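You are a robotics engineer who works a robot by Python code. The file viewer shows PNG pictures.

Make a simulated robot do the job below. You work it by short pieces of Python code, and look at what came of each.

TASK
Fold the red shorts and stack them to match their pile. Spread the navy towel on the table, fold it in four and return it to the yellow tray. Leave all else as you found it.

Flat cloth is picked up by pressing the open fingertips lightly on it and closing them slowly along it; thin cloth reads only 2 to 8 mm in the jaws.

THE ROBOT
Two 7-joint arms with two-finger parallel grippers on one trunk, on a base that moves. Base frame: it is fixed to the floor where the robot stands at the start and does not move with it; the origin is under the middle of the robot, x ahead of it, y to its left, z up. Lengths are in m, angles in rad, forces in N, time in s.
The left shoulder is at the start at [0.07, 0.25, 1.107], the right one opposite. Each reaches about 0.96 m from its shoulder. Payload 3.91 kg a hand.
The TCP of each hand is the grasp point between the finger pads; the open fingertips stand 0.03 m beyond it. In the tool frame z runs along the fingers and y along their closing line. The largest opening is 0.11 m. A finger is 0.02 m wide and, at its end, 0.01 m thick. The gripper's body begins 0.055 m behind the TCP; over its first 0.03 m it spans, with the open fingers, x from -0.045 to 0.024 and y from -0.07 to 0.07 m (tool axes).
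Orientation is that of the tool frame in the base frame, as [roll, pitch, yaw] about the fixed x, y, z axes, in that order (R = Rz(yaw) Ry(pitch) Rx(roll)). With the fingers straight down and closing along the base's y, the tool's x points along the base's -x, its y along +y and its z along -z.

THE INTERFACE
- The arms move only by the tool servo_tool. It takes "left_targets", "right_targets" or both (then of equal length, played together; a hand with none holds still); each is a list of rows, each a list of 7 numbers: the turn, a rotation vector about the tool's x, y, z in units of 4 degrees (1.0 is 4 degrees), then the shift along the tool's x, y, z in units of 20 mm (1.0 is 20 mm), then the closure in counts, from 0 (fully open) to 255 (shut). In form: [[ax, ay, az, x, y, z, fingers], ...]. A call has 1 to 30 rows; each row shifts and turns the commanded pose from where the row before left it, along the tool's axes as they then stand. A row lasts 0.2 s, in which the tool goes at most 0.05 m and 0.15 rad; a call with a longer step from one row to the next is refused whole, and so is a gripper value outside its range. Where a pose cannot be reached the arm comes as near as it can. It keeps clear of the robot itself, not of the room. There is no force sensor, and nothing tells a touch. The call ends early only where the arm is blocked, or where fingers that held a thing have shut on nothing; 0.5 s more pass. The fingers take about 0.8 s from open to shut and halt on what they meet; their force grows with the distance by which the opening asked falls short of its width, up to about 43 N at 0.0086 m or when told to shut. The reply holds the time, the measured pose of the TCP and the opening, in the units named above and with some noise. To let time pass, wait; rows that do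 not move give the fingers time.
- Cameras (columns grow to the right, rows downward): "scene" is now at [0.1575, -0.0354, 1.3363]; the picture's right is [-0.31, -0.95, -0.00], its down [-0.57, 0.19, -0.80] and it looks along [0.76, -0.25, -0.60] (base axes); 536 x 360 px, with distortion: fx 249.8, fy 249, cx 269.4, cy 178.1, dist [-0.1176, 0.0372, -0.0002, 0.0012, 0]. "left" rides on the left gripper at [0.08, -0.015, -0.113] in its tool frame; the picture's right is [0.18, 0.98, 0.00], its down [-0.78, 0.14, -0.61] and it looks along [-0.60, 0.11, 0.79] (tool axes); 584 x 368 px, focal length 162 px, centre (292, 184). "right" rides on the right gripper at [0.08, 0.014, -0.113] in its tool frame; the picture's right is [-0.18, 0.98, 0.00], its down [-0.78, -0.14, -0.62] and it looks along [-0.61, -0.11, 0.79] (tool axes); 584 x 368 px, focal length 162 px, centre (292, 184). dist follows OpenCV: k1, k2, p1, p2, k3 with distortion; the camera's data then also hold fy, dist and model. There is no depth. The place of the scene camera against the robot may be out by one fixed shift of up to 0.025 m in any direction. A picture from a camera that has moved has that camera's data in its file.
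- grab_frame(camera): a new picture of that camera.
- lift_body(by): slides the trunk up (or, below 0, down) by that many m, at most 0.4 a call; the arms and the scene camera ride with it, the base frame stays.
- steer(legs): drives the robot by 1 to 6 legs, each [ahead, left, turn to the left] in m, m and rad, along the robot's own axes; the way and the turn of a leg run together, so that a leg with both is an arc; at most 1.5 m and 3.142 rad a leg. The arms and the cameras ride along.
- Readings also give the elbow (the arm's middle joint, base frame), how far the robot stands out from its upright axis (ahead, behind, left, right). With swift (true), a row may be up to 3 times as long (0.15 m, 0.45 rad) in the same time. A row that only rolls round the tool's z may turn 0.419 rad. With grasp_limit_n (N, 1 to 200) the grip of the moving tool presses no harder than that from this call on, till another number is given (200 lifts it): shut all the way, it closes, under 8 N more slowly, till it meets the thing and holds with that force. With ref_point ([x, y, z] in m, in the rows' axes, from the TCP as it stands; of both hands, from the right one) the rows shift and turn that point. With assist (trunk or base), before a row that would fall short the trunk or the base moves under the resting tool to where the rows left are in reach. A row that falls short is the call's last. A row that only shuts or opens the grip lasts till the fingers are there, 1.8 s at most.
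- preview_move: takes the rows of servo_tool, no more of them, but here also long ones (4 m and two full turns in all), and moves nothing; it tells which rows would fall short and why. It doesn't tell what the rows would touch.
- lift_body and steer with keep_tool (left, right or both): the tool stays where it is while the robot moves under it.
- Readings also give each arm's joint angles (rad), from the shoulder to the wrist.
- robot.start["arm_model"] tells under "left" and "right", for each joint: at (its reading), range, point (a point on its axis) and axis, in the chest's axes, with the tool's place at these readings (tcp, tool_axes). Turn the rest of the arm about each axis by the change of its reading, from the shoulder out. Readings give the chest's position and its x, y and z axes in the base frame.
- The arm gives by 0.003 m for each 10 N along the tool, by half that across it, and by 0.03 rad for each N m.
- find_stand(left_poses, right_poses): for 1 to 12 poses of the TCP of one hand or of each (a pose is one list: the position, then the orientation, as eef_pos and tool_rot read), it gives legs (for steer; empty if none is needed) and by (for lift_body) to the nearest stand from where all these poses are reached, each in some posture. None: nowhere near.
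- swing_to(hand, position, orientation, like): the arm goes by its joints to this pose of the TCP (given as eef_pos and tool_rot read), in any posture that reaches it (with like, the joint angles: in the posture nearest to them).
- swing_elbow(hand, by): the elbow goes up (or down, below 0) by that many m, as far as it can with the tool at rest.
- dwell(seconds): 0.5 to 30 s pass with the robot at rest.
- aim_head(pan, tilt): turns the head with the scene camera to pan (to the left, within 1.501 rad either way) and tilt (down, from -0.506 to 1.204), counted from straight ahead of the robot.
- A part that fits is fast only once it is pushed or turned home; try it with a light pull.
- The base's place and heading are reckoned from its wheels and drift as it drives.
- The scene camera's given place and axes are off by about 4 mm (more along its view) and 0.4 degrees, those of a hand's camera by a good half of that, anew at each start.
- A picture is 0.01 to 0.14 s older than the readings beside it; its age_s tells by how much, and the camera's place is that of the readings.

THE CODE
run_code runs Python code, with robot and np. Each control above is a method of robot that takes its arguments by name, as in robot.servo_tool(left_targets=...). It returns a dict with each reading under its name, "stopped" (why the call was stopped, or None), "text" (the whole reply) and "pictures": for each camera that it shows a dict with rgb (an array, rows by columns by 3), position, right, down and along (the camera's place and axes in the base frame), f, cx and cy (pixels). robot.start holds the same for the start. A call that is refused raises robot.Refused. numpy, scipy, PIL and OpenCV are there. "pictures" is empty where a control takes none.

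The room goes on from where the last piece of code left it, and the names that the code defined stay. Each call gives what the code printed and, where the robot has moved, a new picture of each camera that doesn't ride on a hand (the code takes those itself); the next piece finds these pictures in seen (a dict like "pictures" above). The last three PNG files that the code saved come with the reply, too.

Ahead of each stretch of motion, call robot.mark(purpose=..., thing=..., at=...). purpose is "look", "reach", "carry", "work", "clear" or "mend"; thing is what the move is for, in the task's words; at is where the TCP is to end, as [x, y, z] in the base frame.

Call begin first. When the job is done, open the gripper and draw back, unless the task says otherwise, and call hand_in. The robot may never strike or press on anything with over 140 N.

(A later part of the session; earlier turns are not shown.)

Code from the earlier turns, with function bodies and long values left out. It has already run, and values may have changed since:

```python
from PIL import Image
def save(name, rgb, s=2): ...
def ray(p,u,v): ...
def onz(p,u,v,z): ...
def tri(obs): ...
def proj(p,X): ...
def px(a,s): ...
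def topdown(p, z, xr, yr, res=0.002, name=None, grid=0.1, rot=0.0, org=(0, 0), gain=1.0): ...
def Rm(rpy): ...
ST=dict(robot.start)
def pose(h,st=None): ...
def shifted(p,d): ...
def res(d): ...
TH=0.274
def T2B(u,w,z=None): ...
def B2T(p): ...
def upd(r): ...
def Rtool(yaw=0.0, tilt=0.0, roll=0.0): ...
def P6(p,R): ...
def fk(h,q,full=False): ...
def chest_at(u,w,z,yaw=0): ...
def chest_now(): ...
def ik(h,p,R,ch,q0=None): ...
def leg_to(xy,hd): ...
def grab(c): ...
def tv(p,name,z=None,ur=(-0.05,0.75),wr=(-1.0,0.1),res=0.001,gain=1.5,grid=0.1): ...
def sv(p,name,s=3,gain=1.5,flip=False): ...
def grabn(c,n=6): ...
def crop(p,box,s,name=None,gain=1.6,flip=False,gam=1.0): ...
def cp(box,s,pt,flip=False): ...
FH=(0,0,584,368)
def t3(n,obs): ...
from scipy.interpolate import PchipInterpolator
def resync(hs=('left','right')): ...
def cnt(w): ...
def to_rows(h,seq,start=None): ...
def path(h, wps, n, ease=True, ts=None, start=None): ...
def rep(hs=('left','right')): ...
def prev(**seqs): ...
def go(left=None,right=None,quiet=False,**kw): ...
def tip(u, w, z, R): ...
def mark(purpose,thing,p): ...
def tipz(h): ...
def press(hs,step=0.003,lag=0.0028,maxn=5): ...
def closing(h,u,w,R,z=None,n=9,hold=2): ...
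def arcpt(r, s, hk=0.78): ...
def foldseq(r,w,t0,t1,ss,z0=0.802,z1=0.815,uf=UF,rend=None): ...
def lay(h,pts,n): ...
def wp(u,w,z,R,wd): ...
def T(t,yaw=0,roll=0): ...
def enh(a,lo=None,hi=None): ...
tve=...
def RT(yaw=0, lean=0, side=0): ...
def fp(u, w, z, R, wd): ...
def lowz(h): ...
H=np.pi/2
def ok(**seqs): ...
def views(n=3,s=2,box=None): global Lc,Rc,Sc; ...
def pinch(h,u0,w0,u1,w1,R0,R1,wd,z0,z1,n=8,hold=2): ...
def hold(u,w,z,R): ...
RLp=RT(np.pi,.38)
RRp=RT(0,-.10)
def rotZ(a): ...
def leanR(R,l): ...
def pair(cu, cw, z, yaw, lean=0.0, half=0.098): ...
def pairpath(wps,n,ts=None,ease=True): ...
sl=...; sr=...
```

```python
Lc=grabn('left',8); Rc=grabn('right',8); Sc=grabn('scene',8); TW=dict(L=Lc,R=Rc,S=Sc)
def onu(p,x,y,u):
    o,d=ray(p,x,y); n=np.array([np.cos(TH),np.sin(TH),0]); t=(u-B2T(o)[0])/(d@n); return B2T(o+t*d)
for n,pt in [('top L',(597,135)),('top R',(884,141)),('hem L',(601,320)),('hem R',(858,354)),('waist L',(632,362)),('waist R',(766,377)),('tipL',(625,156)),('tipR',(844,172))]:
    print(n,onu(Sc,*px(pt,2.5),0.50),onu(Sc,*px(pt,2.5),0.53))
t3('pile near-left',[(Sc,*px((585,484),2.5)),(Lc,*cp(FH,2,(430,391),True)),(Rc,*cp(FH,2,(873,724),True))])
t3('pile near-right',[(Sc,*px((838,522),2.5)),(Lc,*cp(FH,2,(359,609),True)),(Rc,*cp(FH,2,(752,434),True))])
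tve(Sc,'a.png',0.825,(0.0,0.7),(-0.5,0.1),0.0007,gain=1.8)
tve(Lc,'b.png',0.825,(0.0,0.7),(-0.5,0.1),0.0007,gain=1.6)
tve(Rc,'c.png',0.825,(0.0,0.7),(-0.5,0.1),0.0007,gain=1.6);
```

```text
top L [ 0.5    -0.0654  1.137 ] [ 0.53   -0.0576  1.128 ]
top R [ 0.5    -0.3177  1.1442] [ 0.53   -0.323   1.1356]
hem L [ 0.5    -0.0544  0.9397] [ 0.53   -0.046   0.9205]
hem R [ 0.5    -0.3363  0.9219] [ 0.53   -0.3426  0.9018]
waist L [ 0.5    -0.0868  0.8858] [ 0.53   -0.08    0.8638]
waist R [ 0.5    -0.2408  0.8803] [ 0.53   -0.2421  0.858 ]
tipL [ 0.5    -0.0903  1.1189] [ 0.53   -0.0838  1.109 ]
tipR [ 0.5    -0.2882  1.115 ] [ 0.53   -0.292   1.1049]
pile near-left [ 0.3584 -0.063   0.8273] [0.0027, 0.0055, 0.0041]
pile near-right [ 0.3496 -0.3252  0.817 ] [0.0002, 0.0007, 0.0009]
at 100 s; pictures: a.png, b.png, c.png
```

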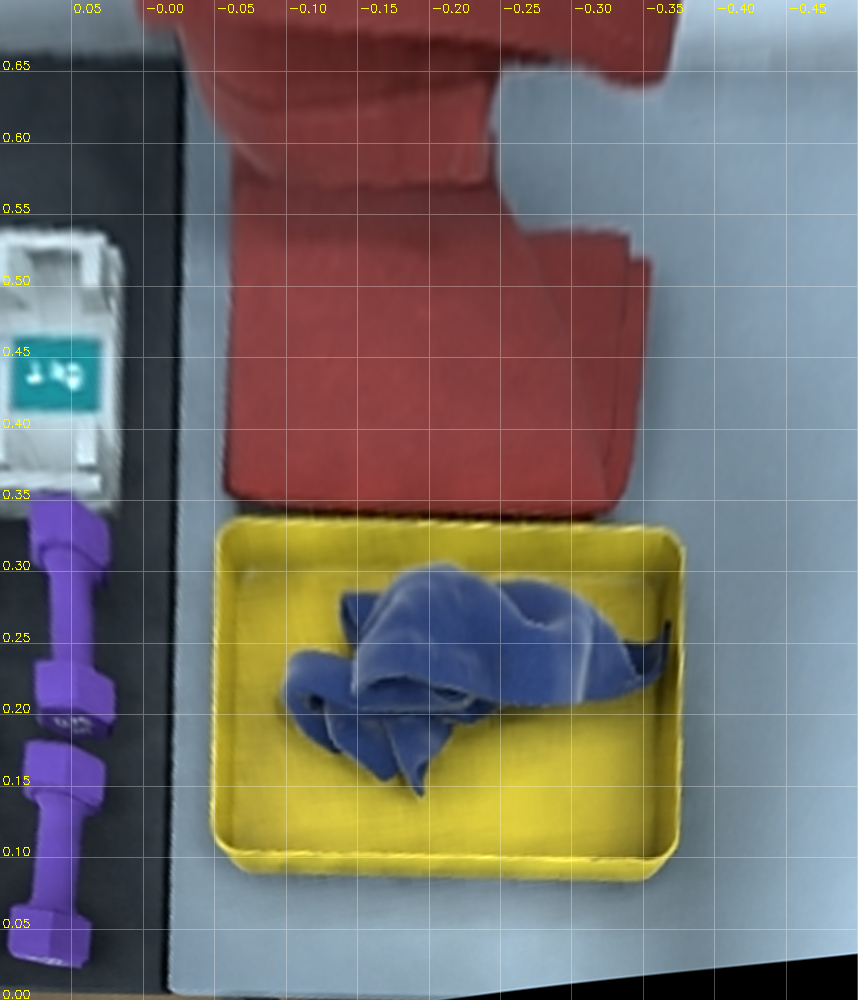

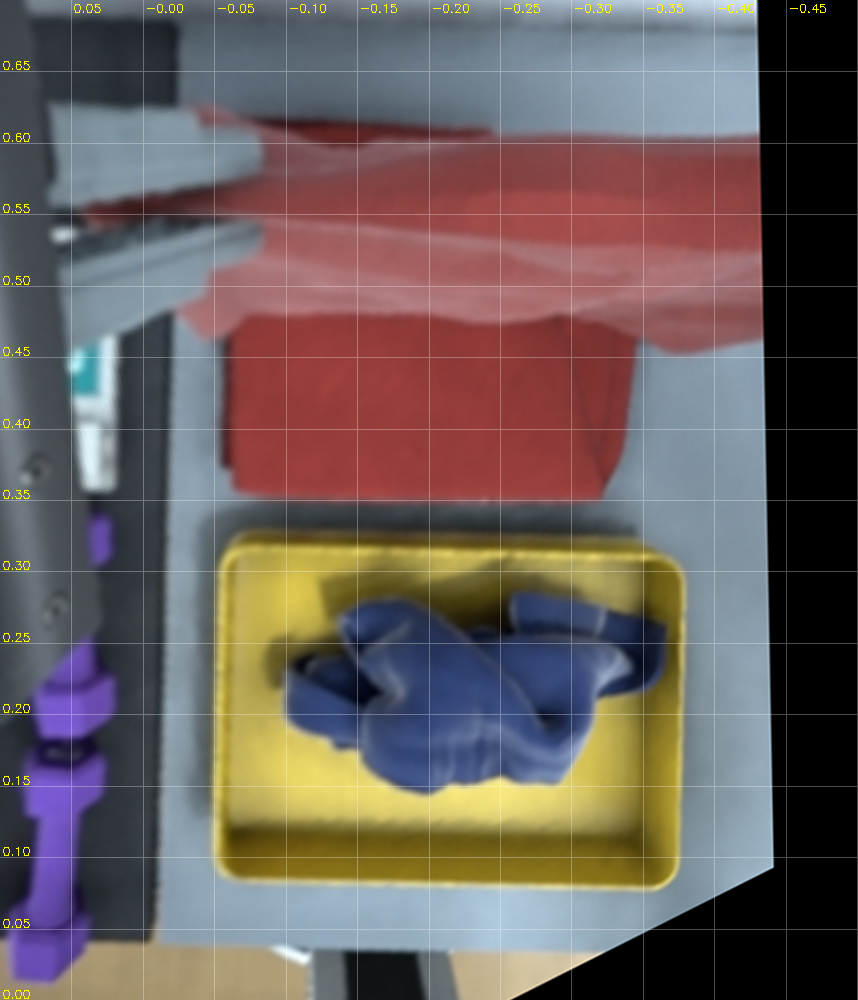

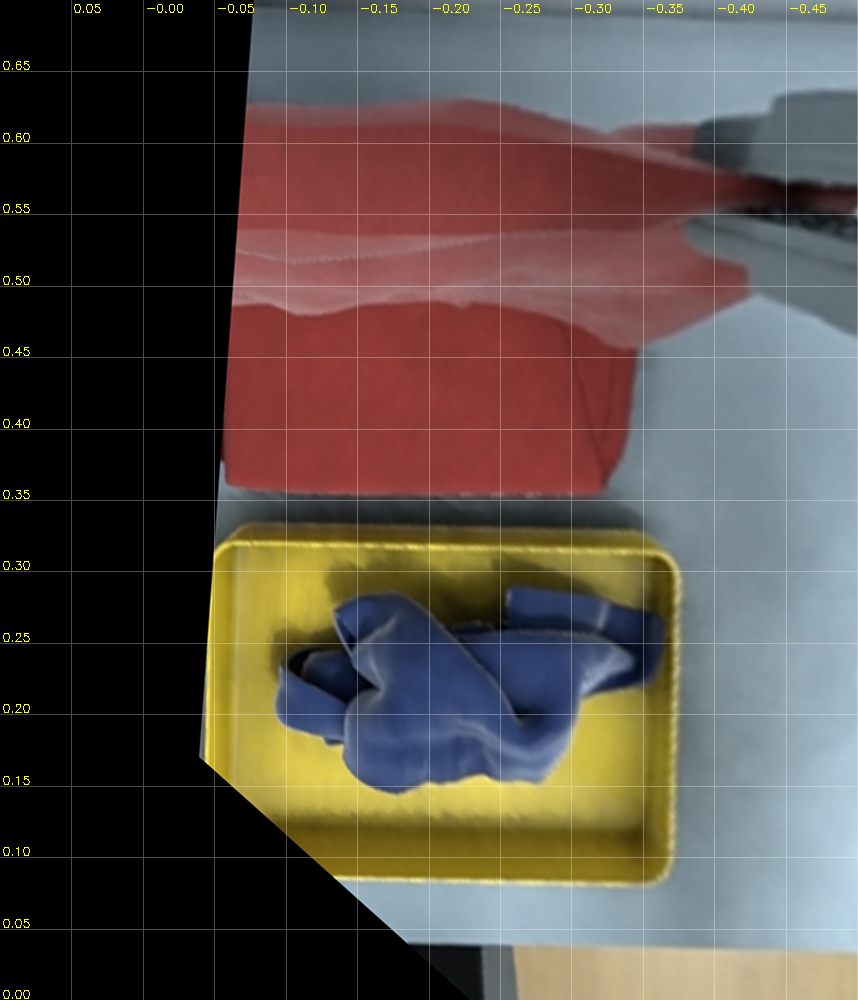

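```python
pl,pr=[B2T(pose(h)[0]+0.03*pose(h)[1][:,2]) for h in('left','right')]; print(pl,pr)
c=(pl+pr)/2; CW=c[1]-0.007
sl,sr=pairpath([(c[0],c[1],1.12,-H,.3,.099),(.60,CW,1.112,-H,.42,.10),(.64,CW,1.097,-H,.47,.10)],8)
sl2,sr2=pairpath([(.64,CW,1.097,-H,.47,.10),(.622,CW,1.072,-H,.48,.10),(.585,CW,1.044,-H,.5,.10),(.55,CW,1.012,-H,.5,.10),(.512,CW,.985,-H,.52,.10),(.44,CW,.915,-H,.54,.10),(.395,CW,.865,-H,.55,.10)],22)
if ok(left=sl+sl2,right=sr+sr2):
    mark('carry','red shorts onto their pile',sl2[-1][0])
    go(sl+sl2,sr+sr2); views(5)
```

```text
[ 0.5031 -0.0911  1.1271] [ 0.5044 -0.2808  1.1247]
left max step 0.022 m 0.028 rad
right max step 0.022 m 0.028 rad
every row is in reach
t 106.5 chest z 1.107
left T [ 0.3797 -0.0859  0.8987] err [-0.0007 -0.0041  0.0016] rot err 0.014 w 0.0079 q [1.655, 0.815, -1.827, 1.963, -2.004, 0.806, -0.332] elb [0.1204 0.31   1.1261]
right T [ 0.3788 -0.2928  0.8975] err [-0.0006  0.0031  0.001 ] rot err 0.011 w 0.0067 q [1.88, 0.478, -2.075, 1.906, -2.032, 0.972, 0.021] elb [ 0.1702 -0.6367  1.2089]
at 107 s; pictures: scene, a.png, b.png, c.png
```

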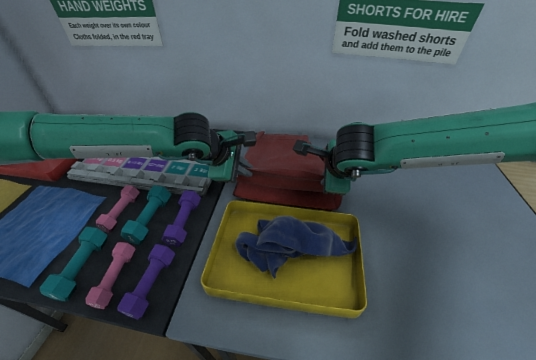

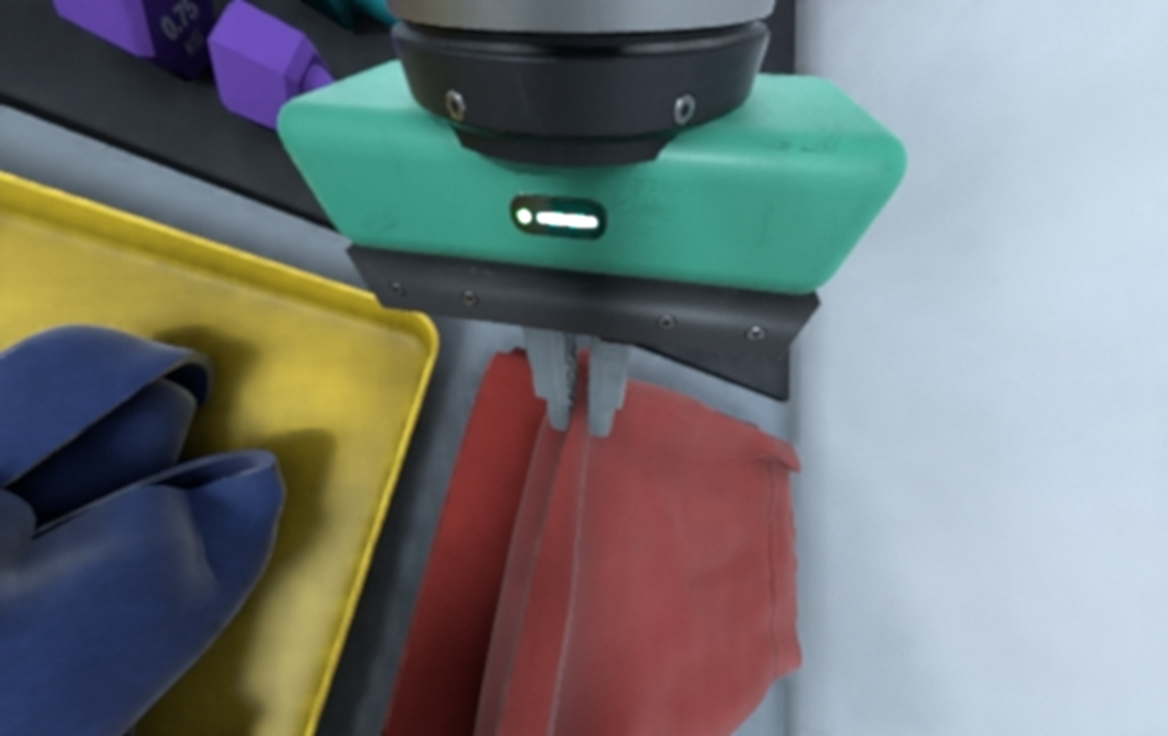

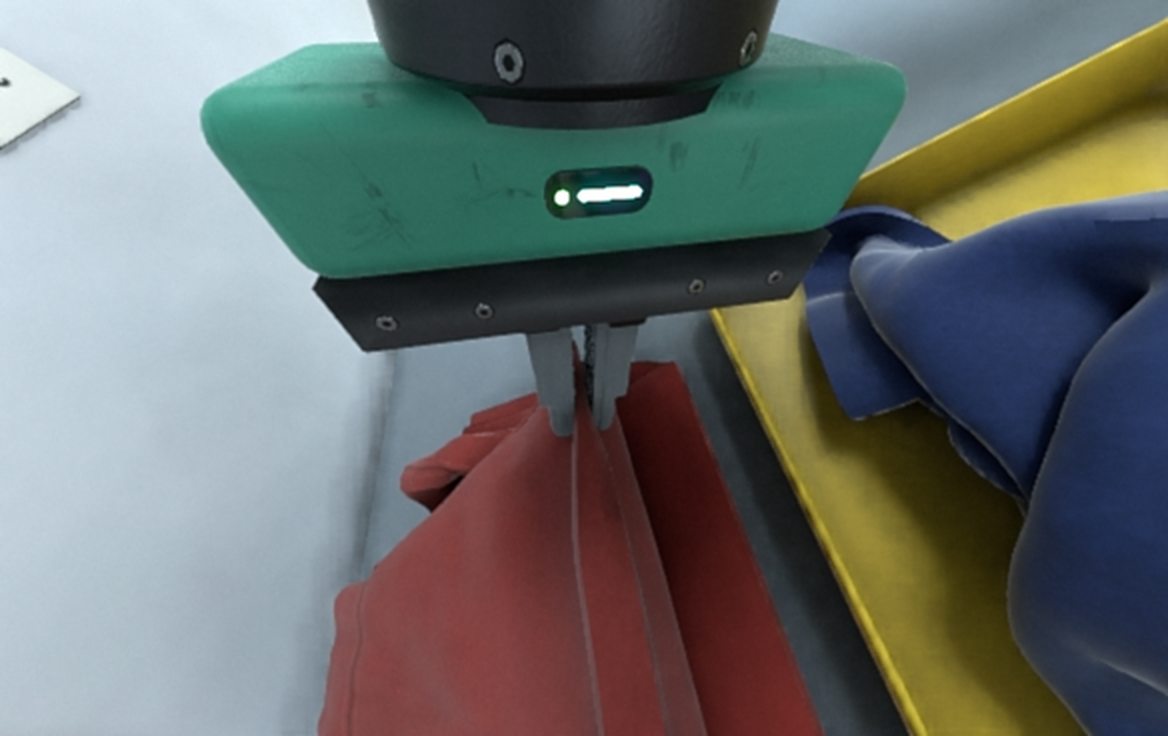

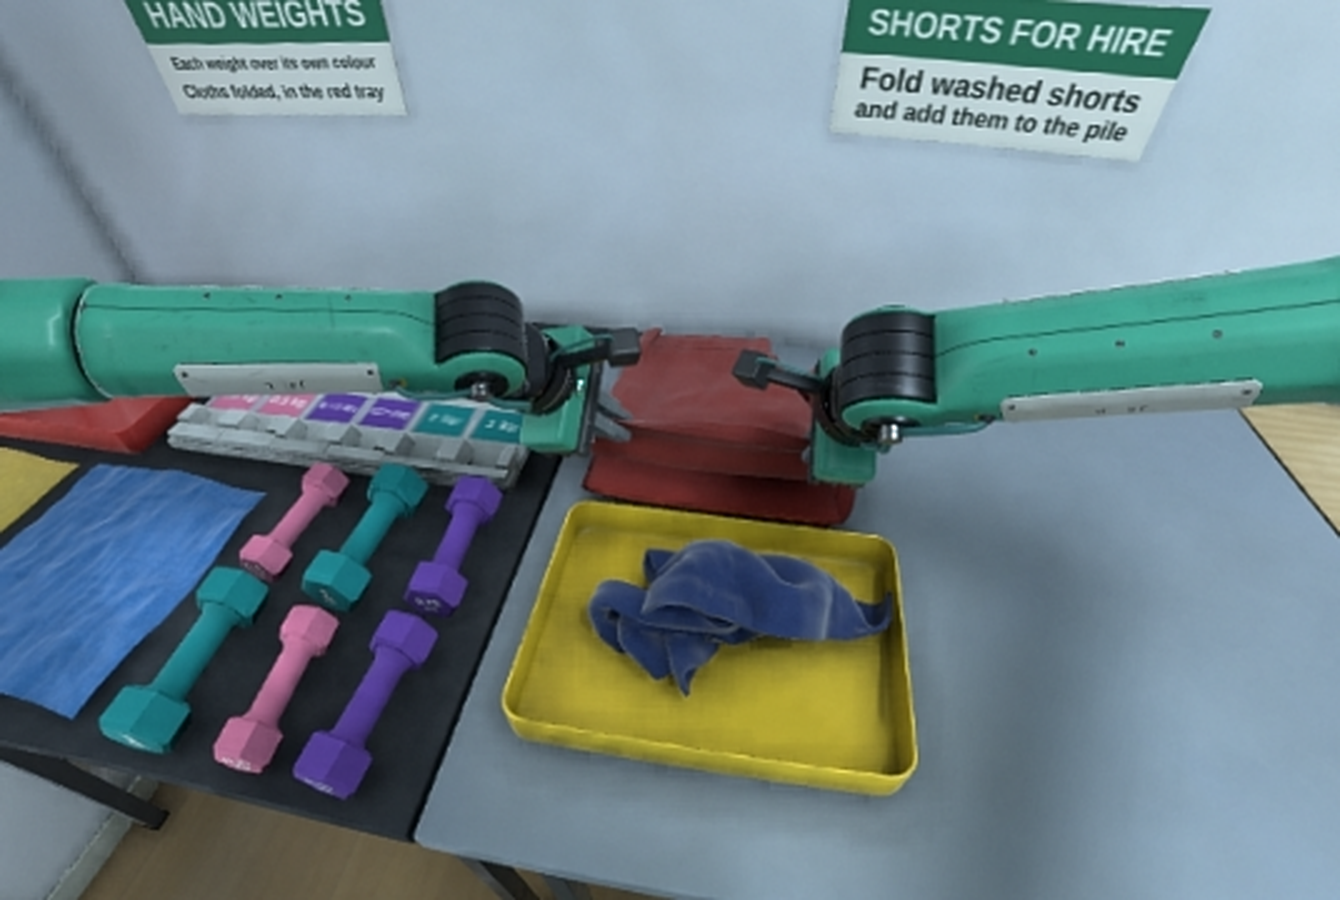

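```python
crop(Rc,(290,70,450,210),8,'a.png',1.7,True,0.8)
crop(Sc,(220,120,360,220),10,'b.png',1.9)
t3('waist R',[(Sc,*px((769,339),2.5)),(Rc,*cp(FH,2,(337,596),True)),(Lc,*cp(FH,2,(801,662),True))])
t3('waist L',[(Sc,*px((658,327),2.5)),(Lc,*cp(FH,2,(800,470),True))])
a=tv(Lc,None,z=0.84,ur=(0.3,0.72),wr=(-0.42,0.0),res=0.0007,gain=1.5); 
tve(Rc,'c.png',0.835,(0.3,0.72),(-0.42,0.0),0.0005,gain=1.6);
```

```text
waist R [ 0.6278 -0.241   0.8482] [0.0035, 0.0044, 0.004]
waist L [ 0.6363 -0.0966  0.8444] [0.0045, 0.0045]
at 107 s; pictures: a.png, b.png, c.png
```

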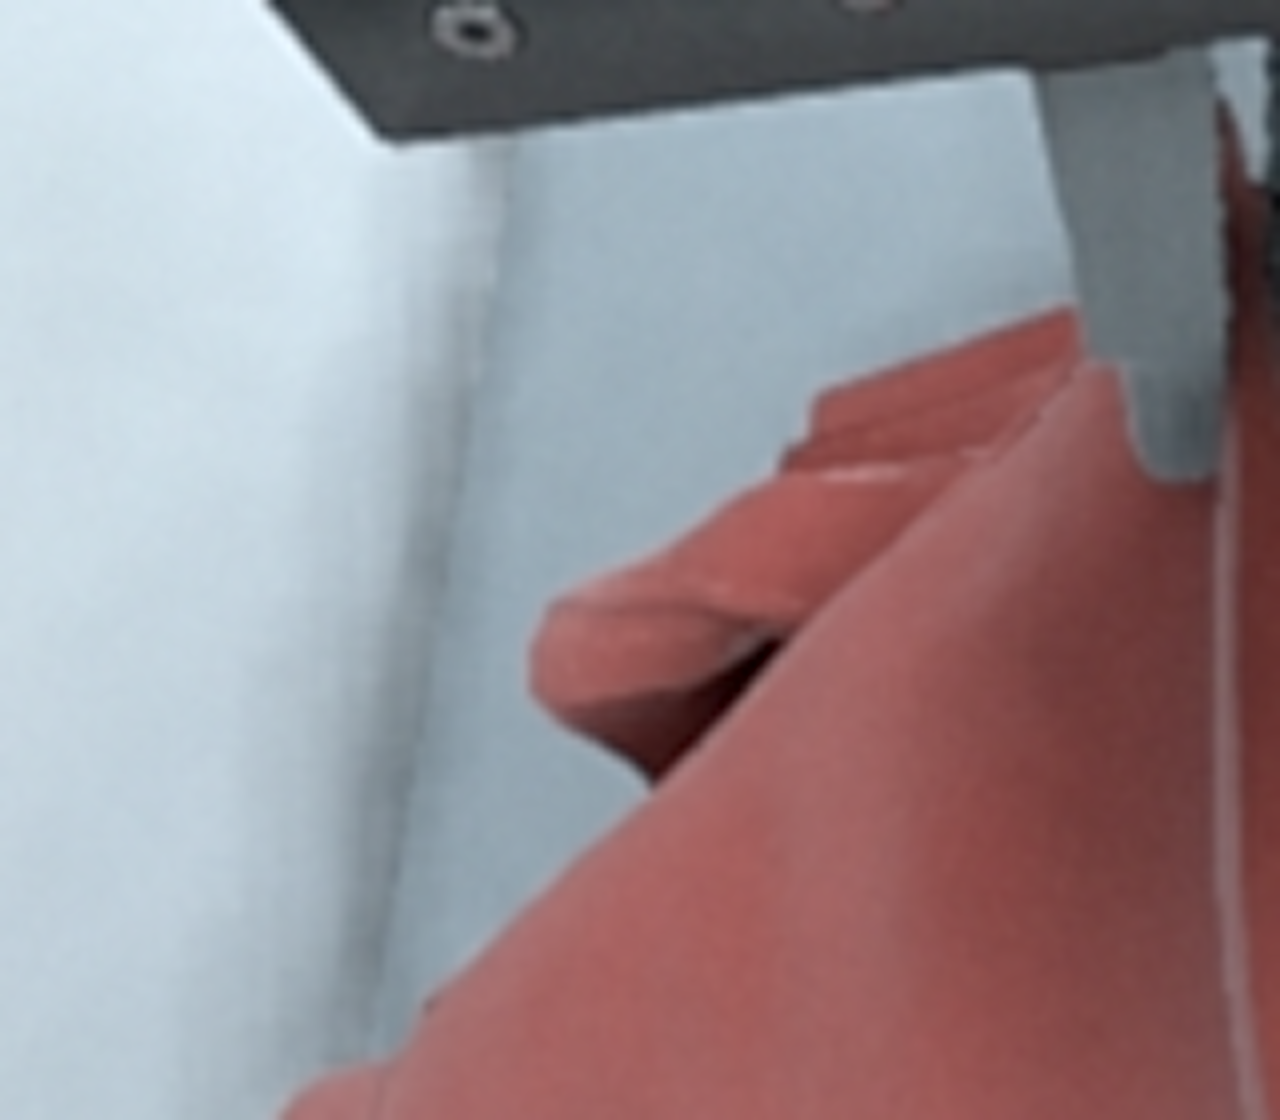

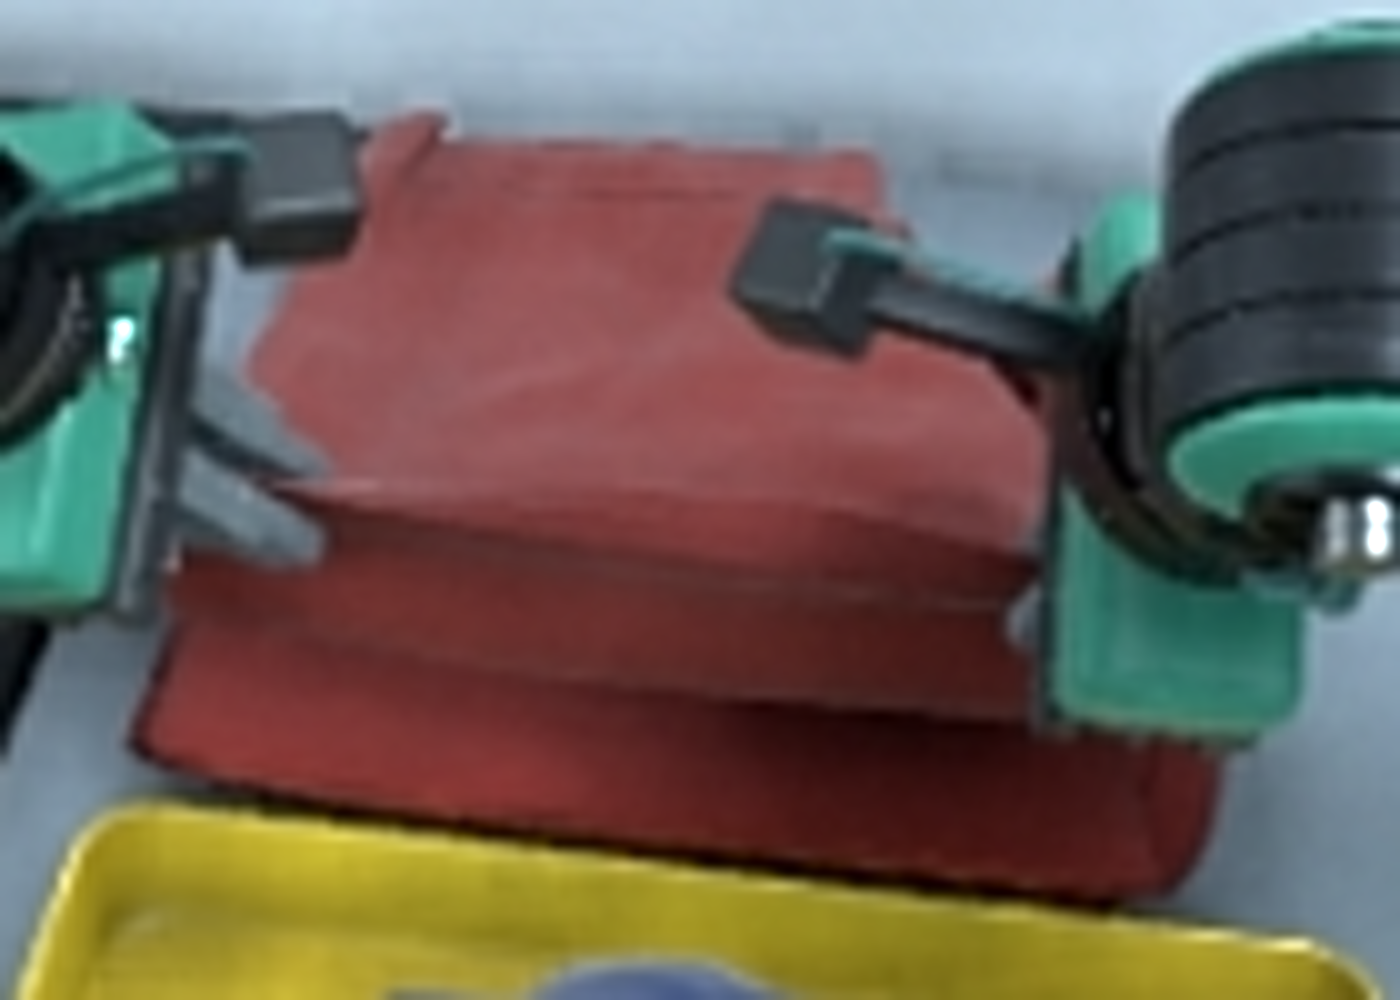

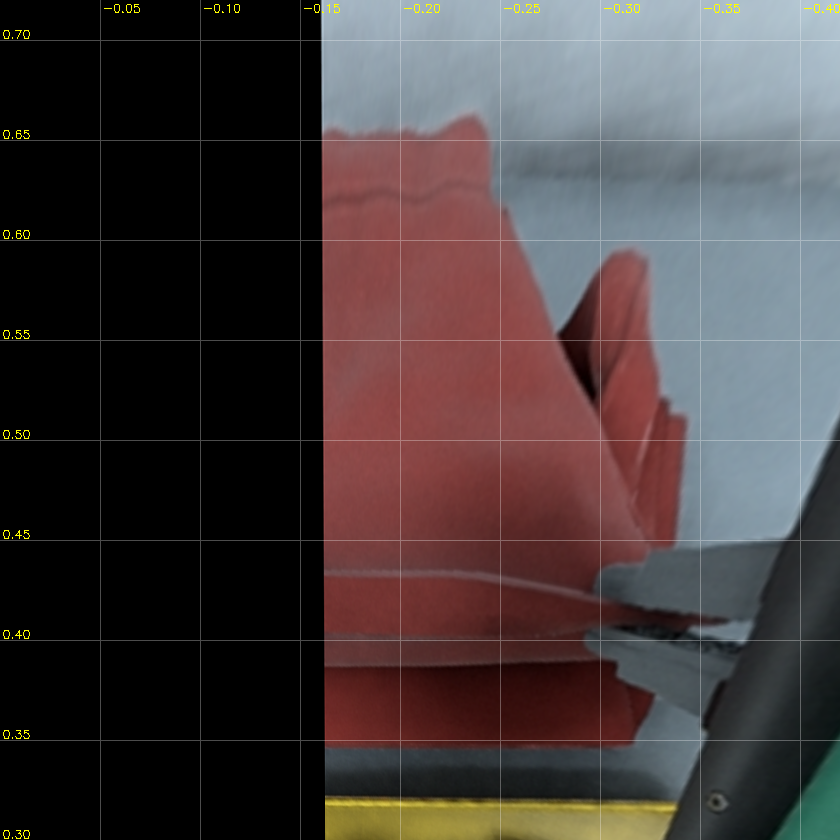

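```python
sl,sr=pairpath([(.395,CW,.865,-H,.55,.10),(.373,CW,.836,-H,.62,.096)],5)
def rel(h,s,sgn):
    p,R,_=s[-1]; t=B2T(p+0.03*R[:,2]); w=t[1]
    o=[fp(.374,w,.833,R,.016),fp(.375,w,.832,R,.03),fp(.366,w+sgn*.003,.834,R,.034),fp(.352,w+sgn*.008,.845,R,.034),fp(.335,w+sgn*.015,.87,R,.036)]
    return o
sl+=rel('left',sl,1); sr+=rel('right',sr,-1)
sl+=path('left',[fp(.31,-.04,.93,leanR(rotZ(-H)@RLp,.5),.05),fp(.30,.0,1.0,RT(H,.25,-.3),.06)],7,start=sl[-1])
sr+=path('right',[fp(.31,-.34,.93,leanR(rotZ(-H)@RRp,.5),.05),fp(.30,-.39,1.0,RT(-H,.25,.3),.06)],7,start=sr[-1])
if ok(left=sl,right=sr):
    mark('carry','red shorts onto their pile',sl[4][0])
    go(sl[:5],sr[:5],quiet=True)
    mark('clear','red shorts',sl[-1][0])
    go(sl[5:],sr[5:]); views(6,box=(200,110,400,330))
```

```text
left max step 0.032 m 0.096 rad
right max step 0.032 m 0.101 rad
every row is in reach
t 111.7 chest z 1.1056
left T [0.2919 0.0079 1.0409] err [-0.0006 -0.0007  0.0007] rot err 0.006 w 0.06 q [1.962, 1.042, -1.719, 2.07, -1.382, 1.265, -0.494] elb [0.0362 0.3691 1.1869]
right T [ 0.2921 -0.4001  1.0403] err [-0.0004 -0.0015  0.0001] rot err 0.006 w 0.0587 q [2.131, 0.902, -1.934, 2.058, -1.325, 1.11, -0.436] elb [ 0.0456 -0.769   1.239 ]
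at 112 s; pictures: scene, a.png, b.png, c.png
```

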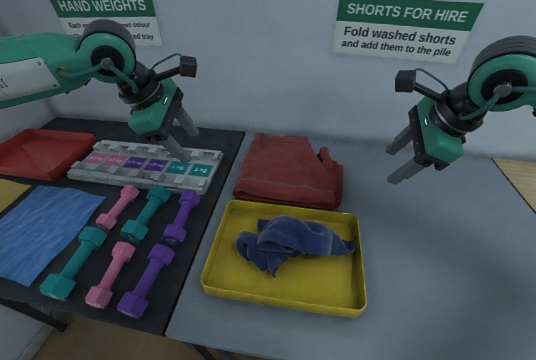

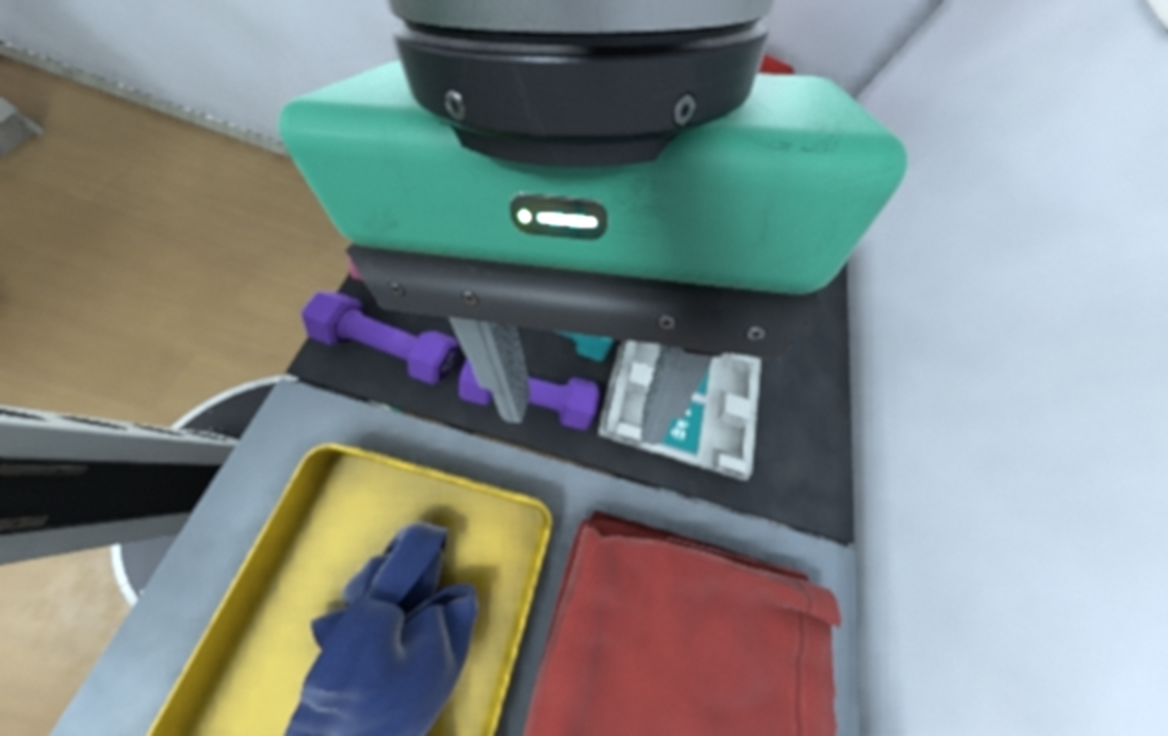

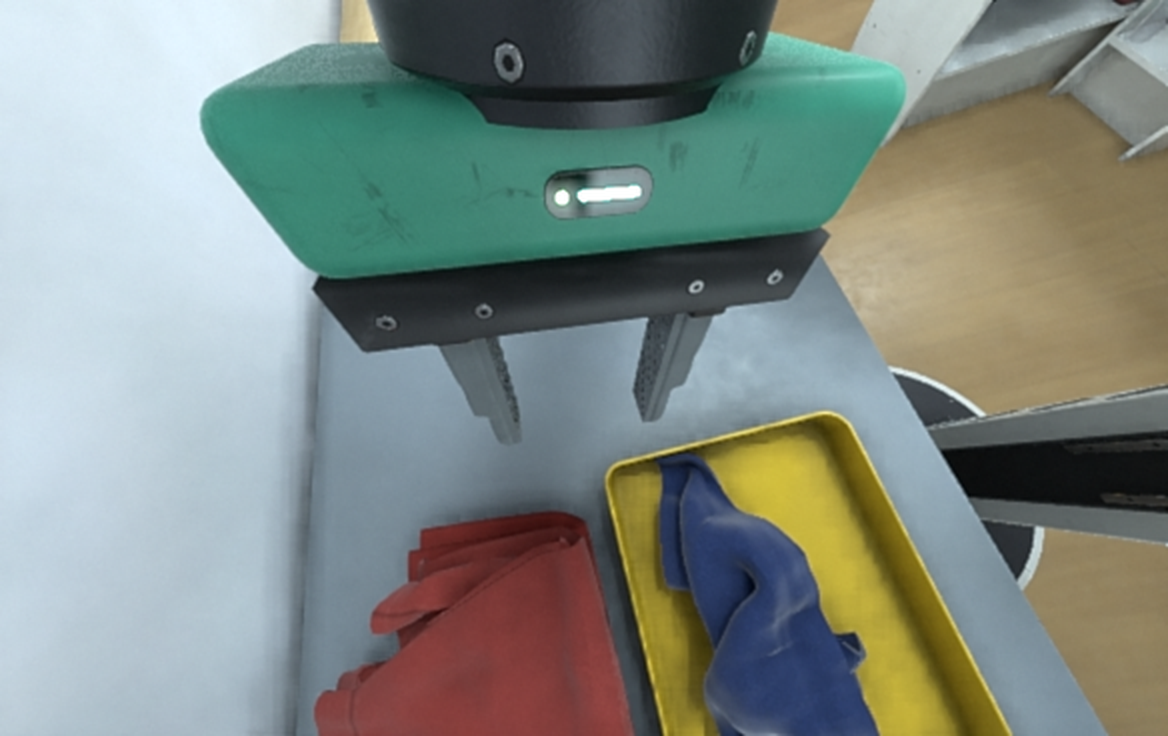

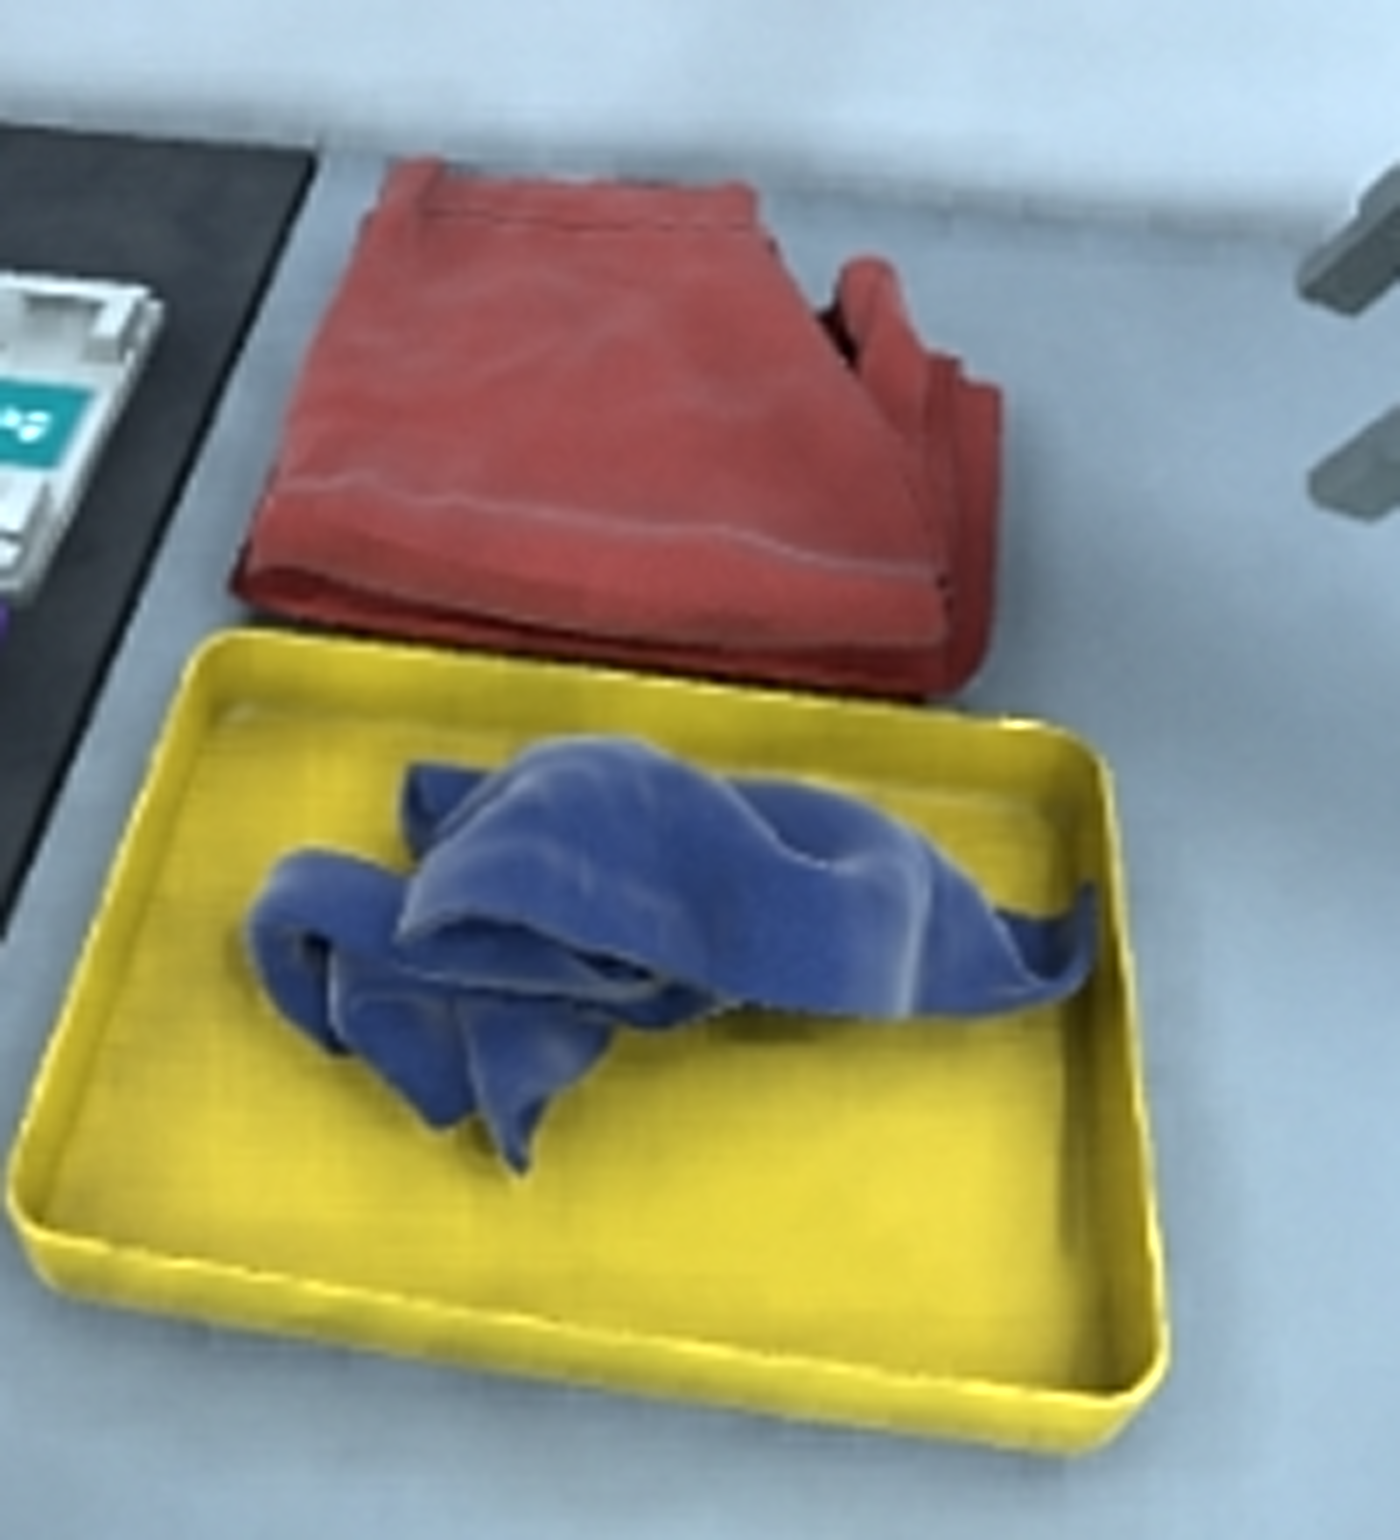

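```python
bx=(200,110,400,330)
t3('hem bump',[(Sc,*cp(bx,7,(868,258))),(Rc,*cp(FH,2,(372,622),True))])
t3('waist R',[(Sc,*cp(bx,7,(745,186))),(Rc,*cp(FH,2,(318,700),True))])
t3('waist L',[(Sc,*cp(bx,7,(440,162))),(Lc,*cp(FH,2,(839,625),True))])
t3('fold R',[(Sc,*cp(bx,7,(940,578))),(Rc,*cp(FH,2,(572,544),True))])
t3('fold L',[(Sc,*cp(bx,7,(246,575))),(Lc,*cp(FH,2,(585,525),True))])
t3('pile hem2',[(Sc,*cp(bx,7,(1001,388))),(Rc,*cp(FH,2,(421,530),True))])
Rc=grabn('right',8)
crop(Rc,(260,0,450,130),7,'a.png',1.8,True,0.8)
tve(Rc,'b.png',0.845,(0.3,0.72),(-0.42,0.0),0.0005,gain=1.6); tve(Lc,'c.png',0.845,(0.3,0.72),(-0.42,0.0),0.0005,gain=1.5);
```

```text
hem bump [ 0.5552 -0.2942  0.8609] [0.0009, 0.0009]
waist R [ 0.6257 -0.2405  0.8461] [0.0005, 0.0005]
waist L [ 0.6135 -0.0954  0.8512] [0.0027, 0.0027]
fold R [ 0.357  -0.3152  0.8673] [0.0005, 0.0005]
fold L [ 0.351  -0.0652  0.8393] [0.0009, 0.0009]
pile hem2 [ 0.5379 -0.3601  0.809 ] [0.0011, 0.0011]
at 112 s; pictures: a.png, b.png, c.png
```

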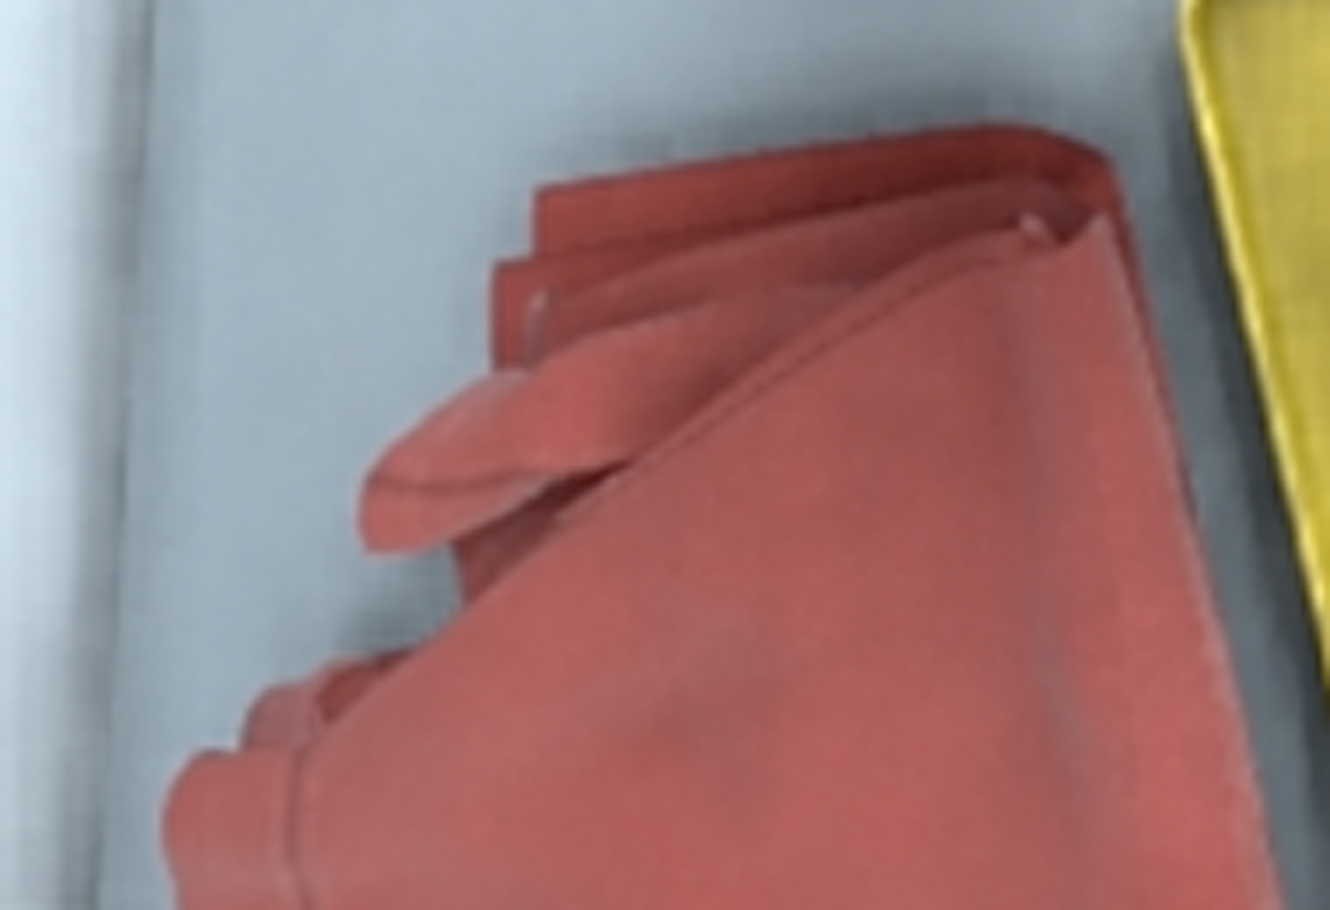

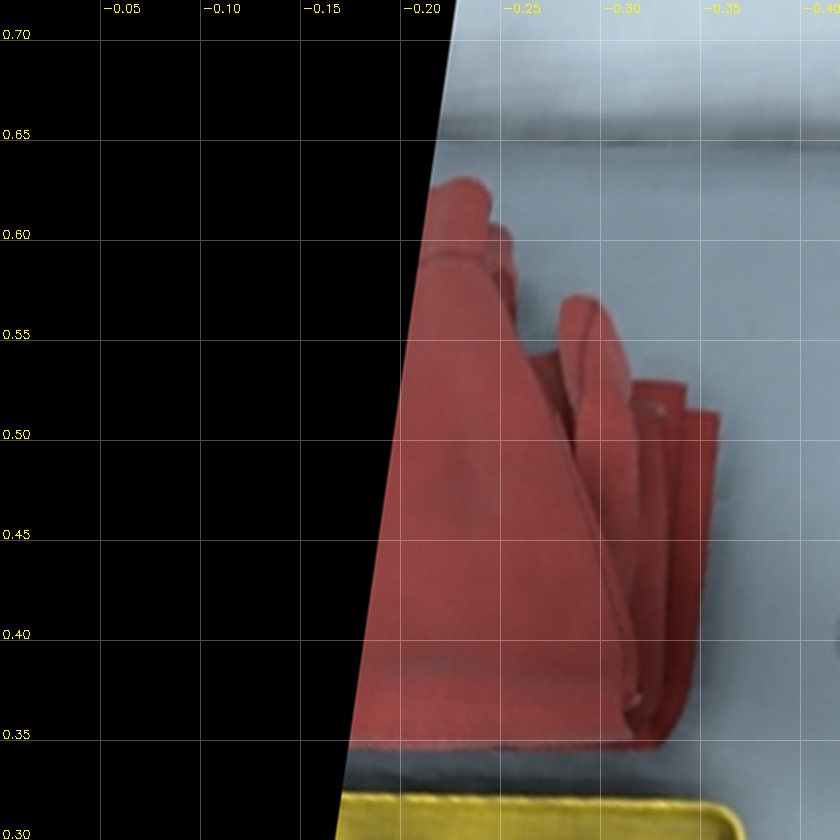

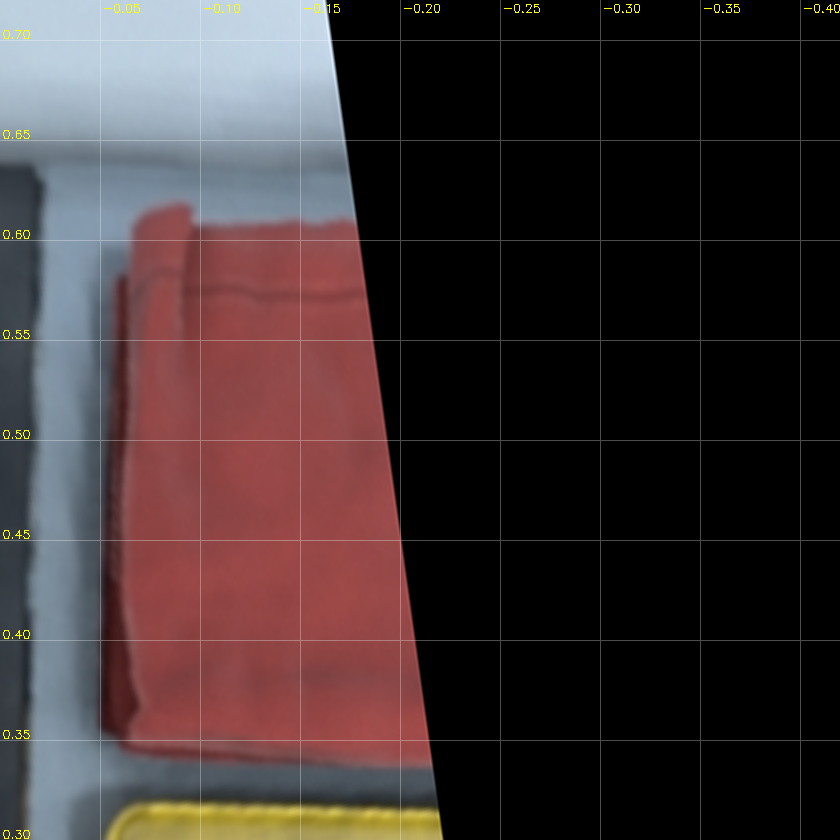

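```python
def enb(a):
    g=np.asarray(a,np.float32); m=(g[...,2]>g[...,0]*1.3)&(g[...,2]>g[...,1]*1.2)
    hi=np.percentile(g[m].max(1),99.5)
    return (255*np.clip(g/(hi*1.1),0,1)**0.85).astype(np.uint8)
Sc=grabn('scene',16); Lc=grabn('left',10); Rc=grabn('right',10)
bS=(228,205,366,288); bR=(130,0,270,150); bL=(330,0,450,120)
Image.fromarray(enb(crop(Sc,bS,10,None,1.0))).save('a.png')
Image.fromarray(np.hstack([enb(crop(Rc,bR,7,None,1.0,True))[:1000],np.pad(enb(crop(Lc,(340,0,440,120),7,None,1.0,True)),((0,160),(0,0),(0,0)))])).save('b.png')
Image.fromarray(np.hstack([enb(crop(TW['R'],(45,35,195,185),6,None,1.0,True)),enb(crop(TW['L'],(405,32,515,182),6,None,1.0,True))])).save('c.png')
```

```text
at 112 s; pictures: a.png, b.png, c.png
```

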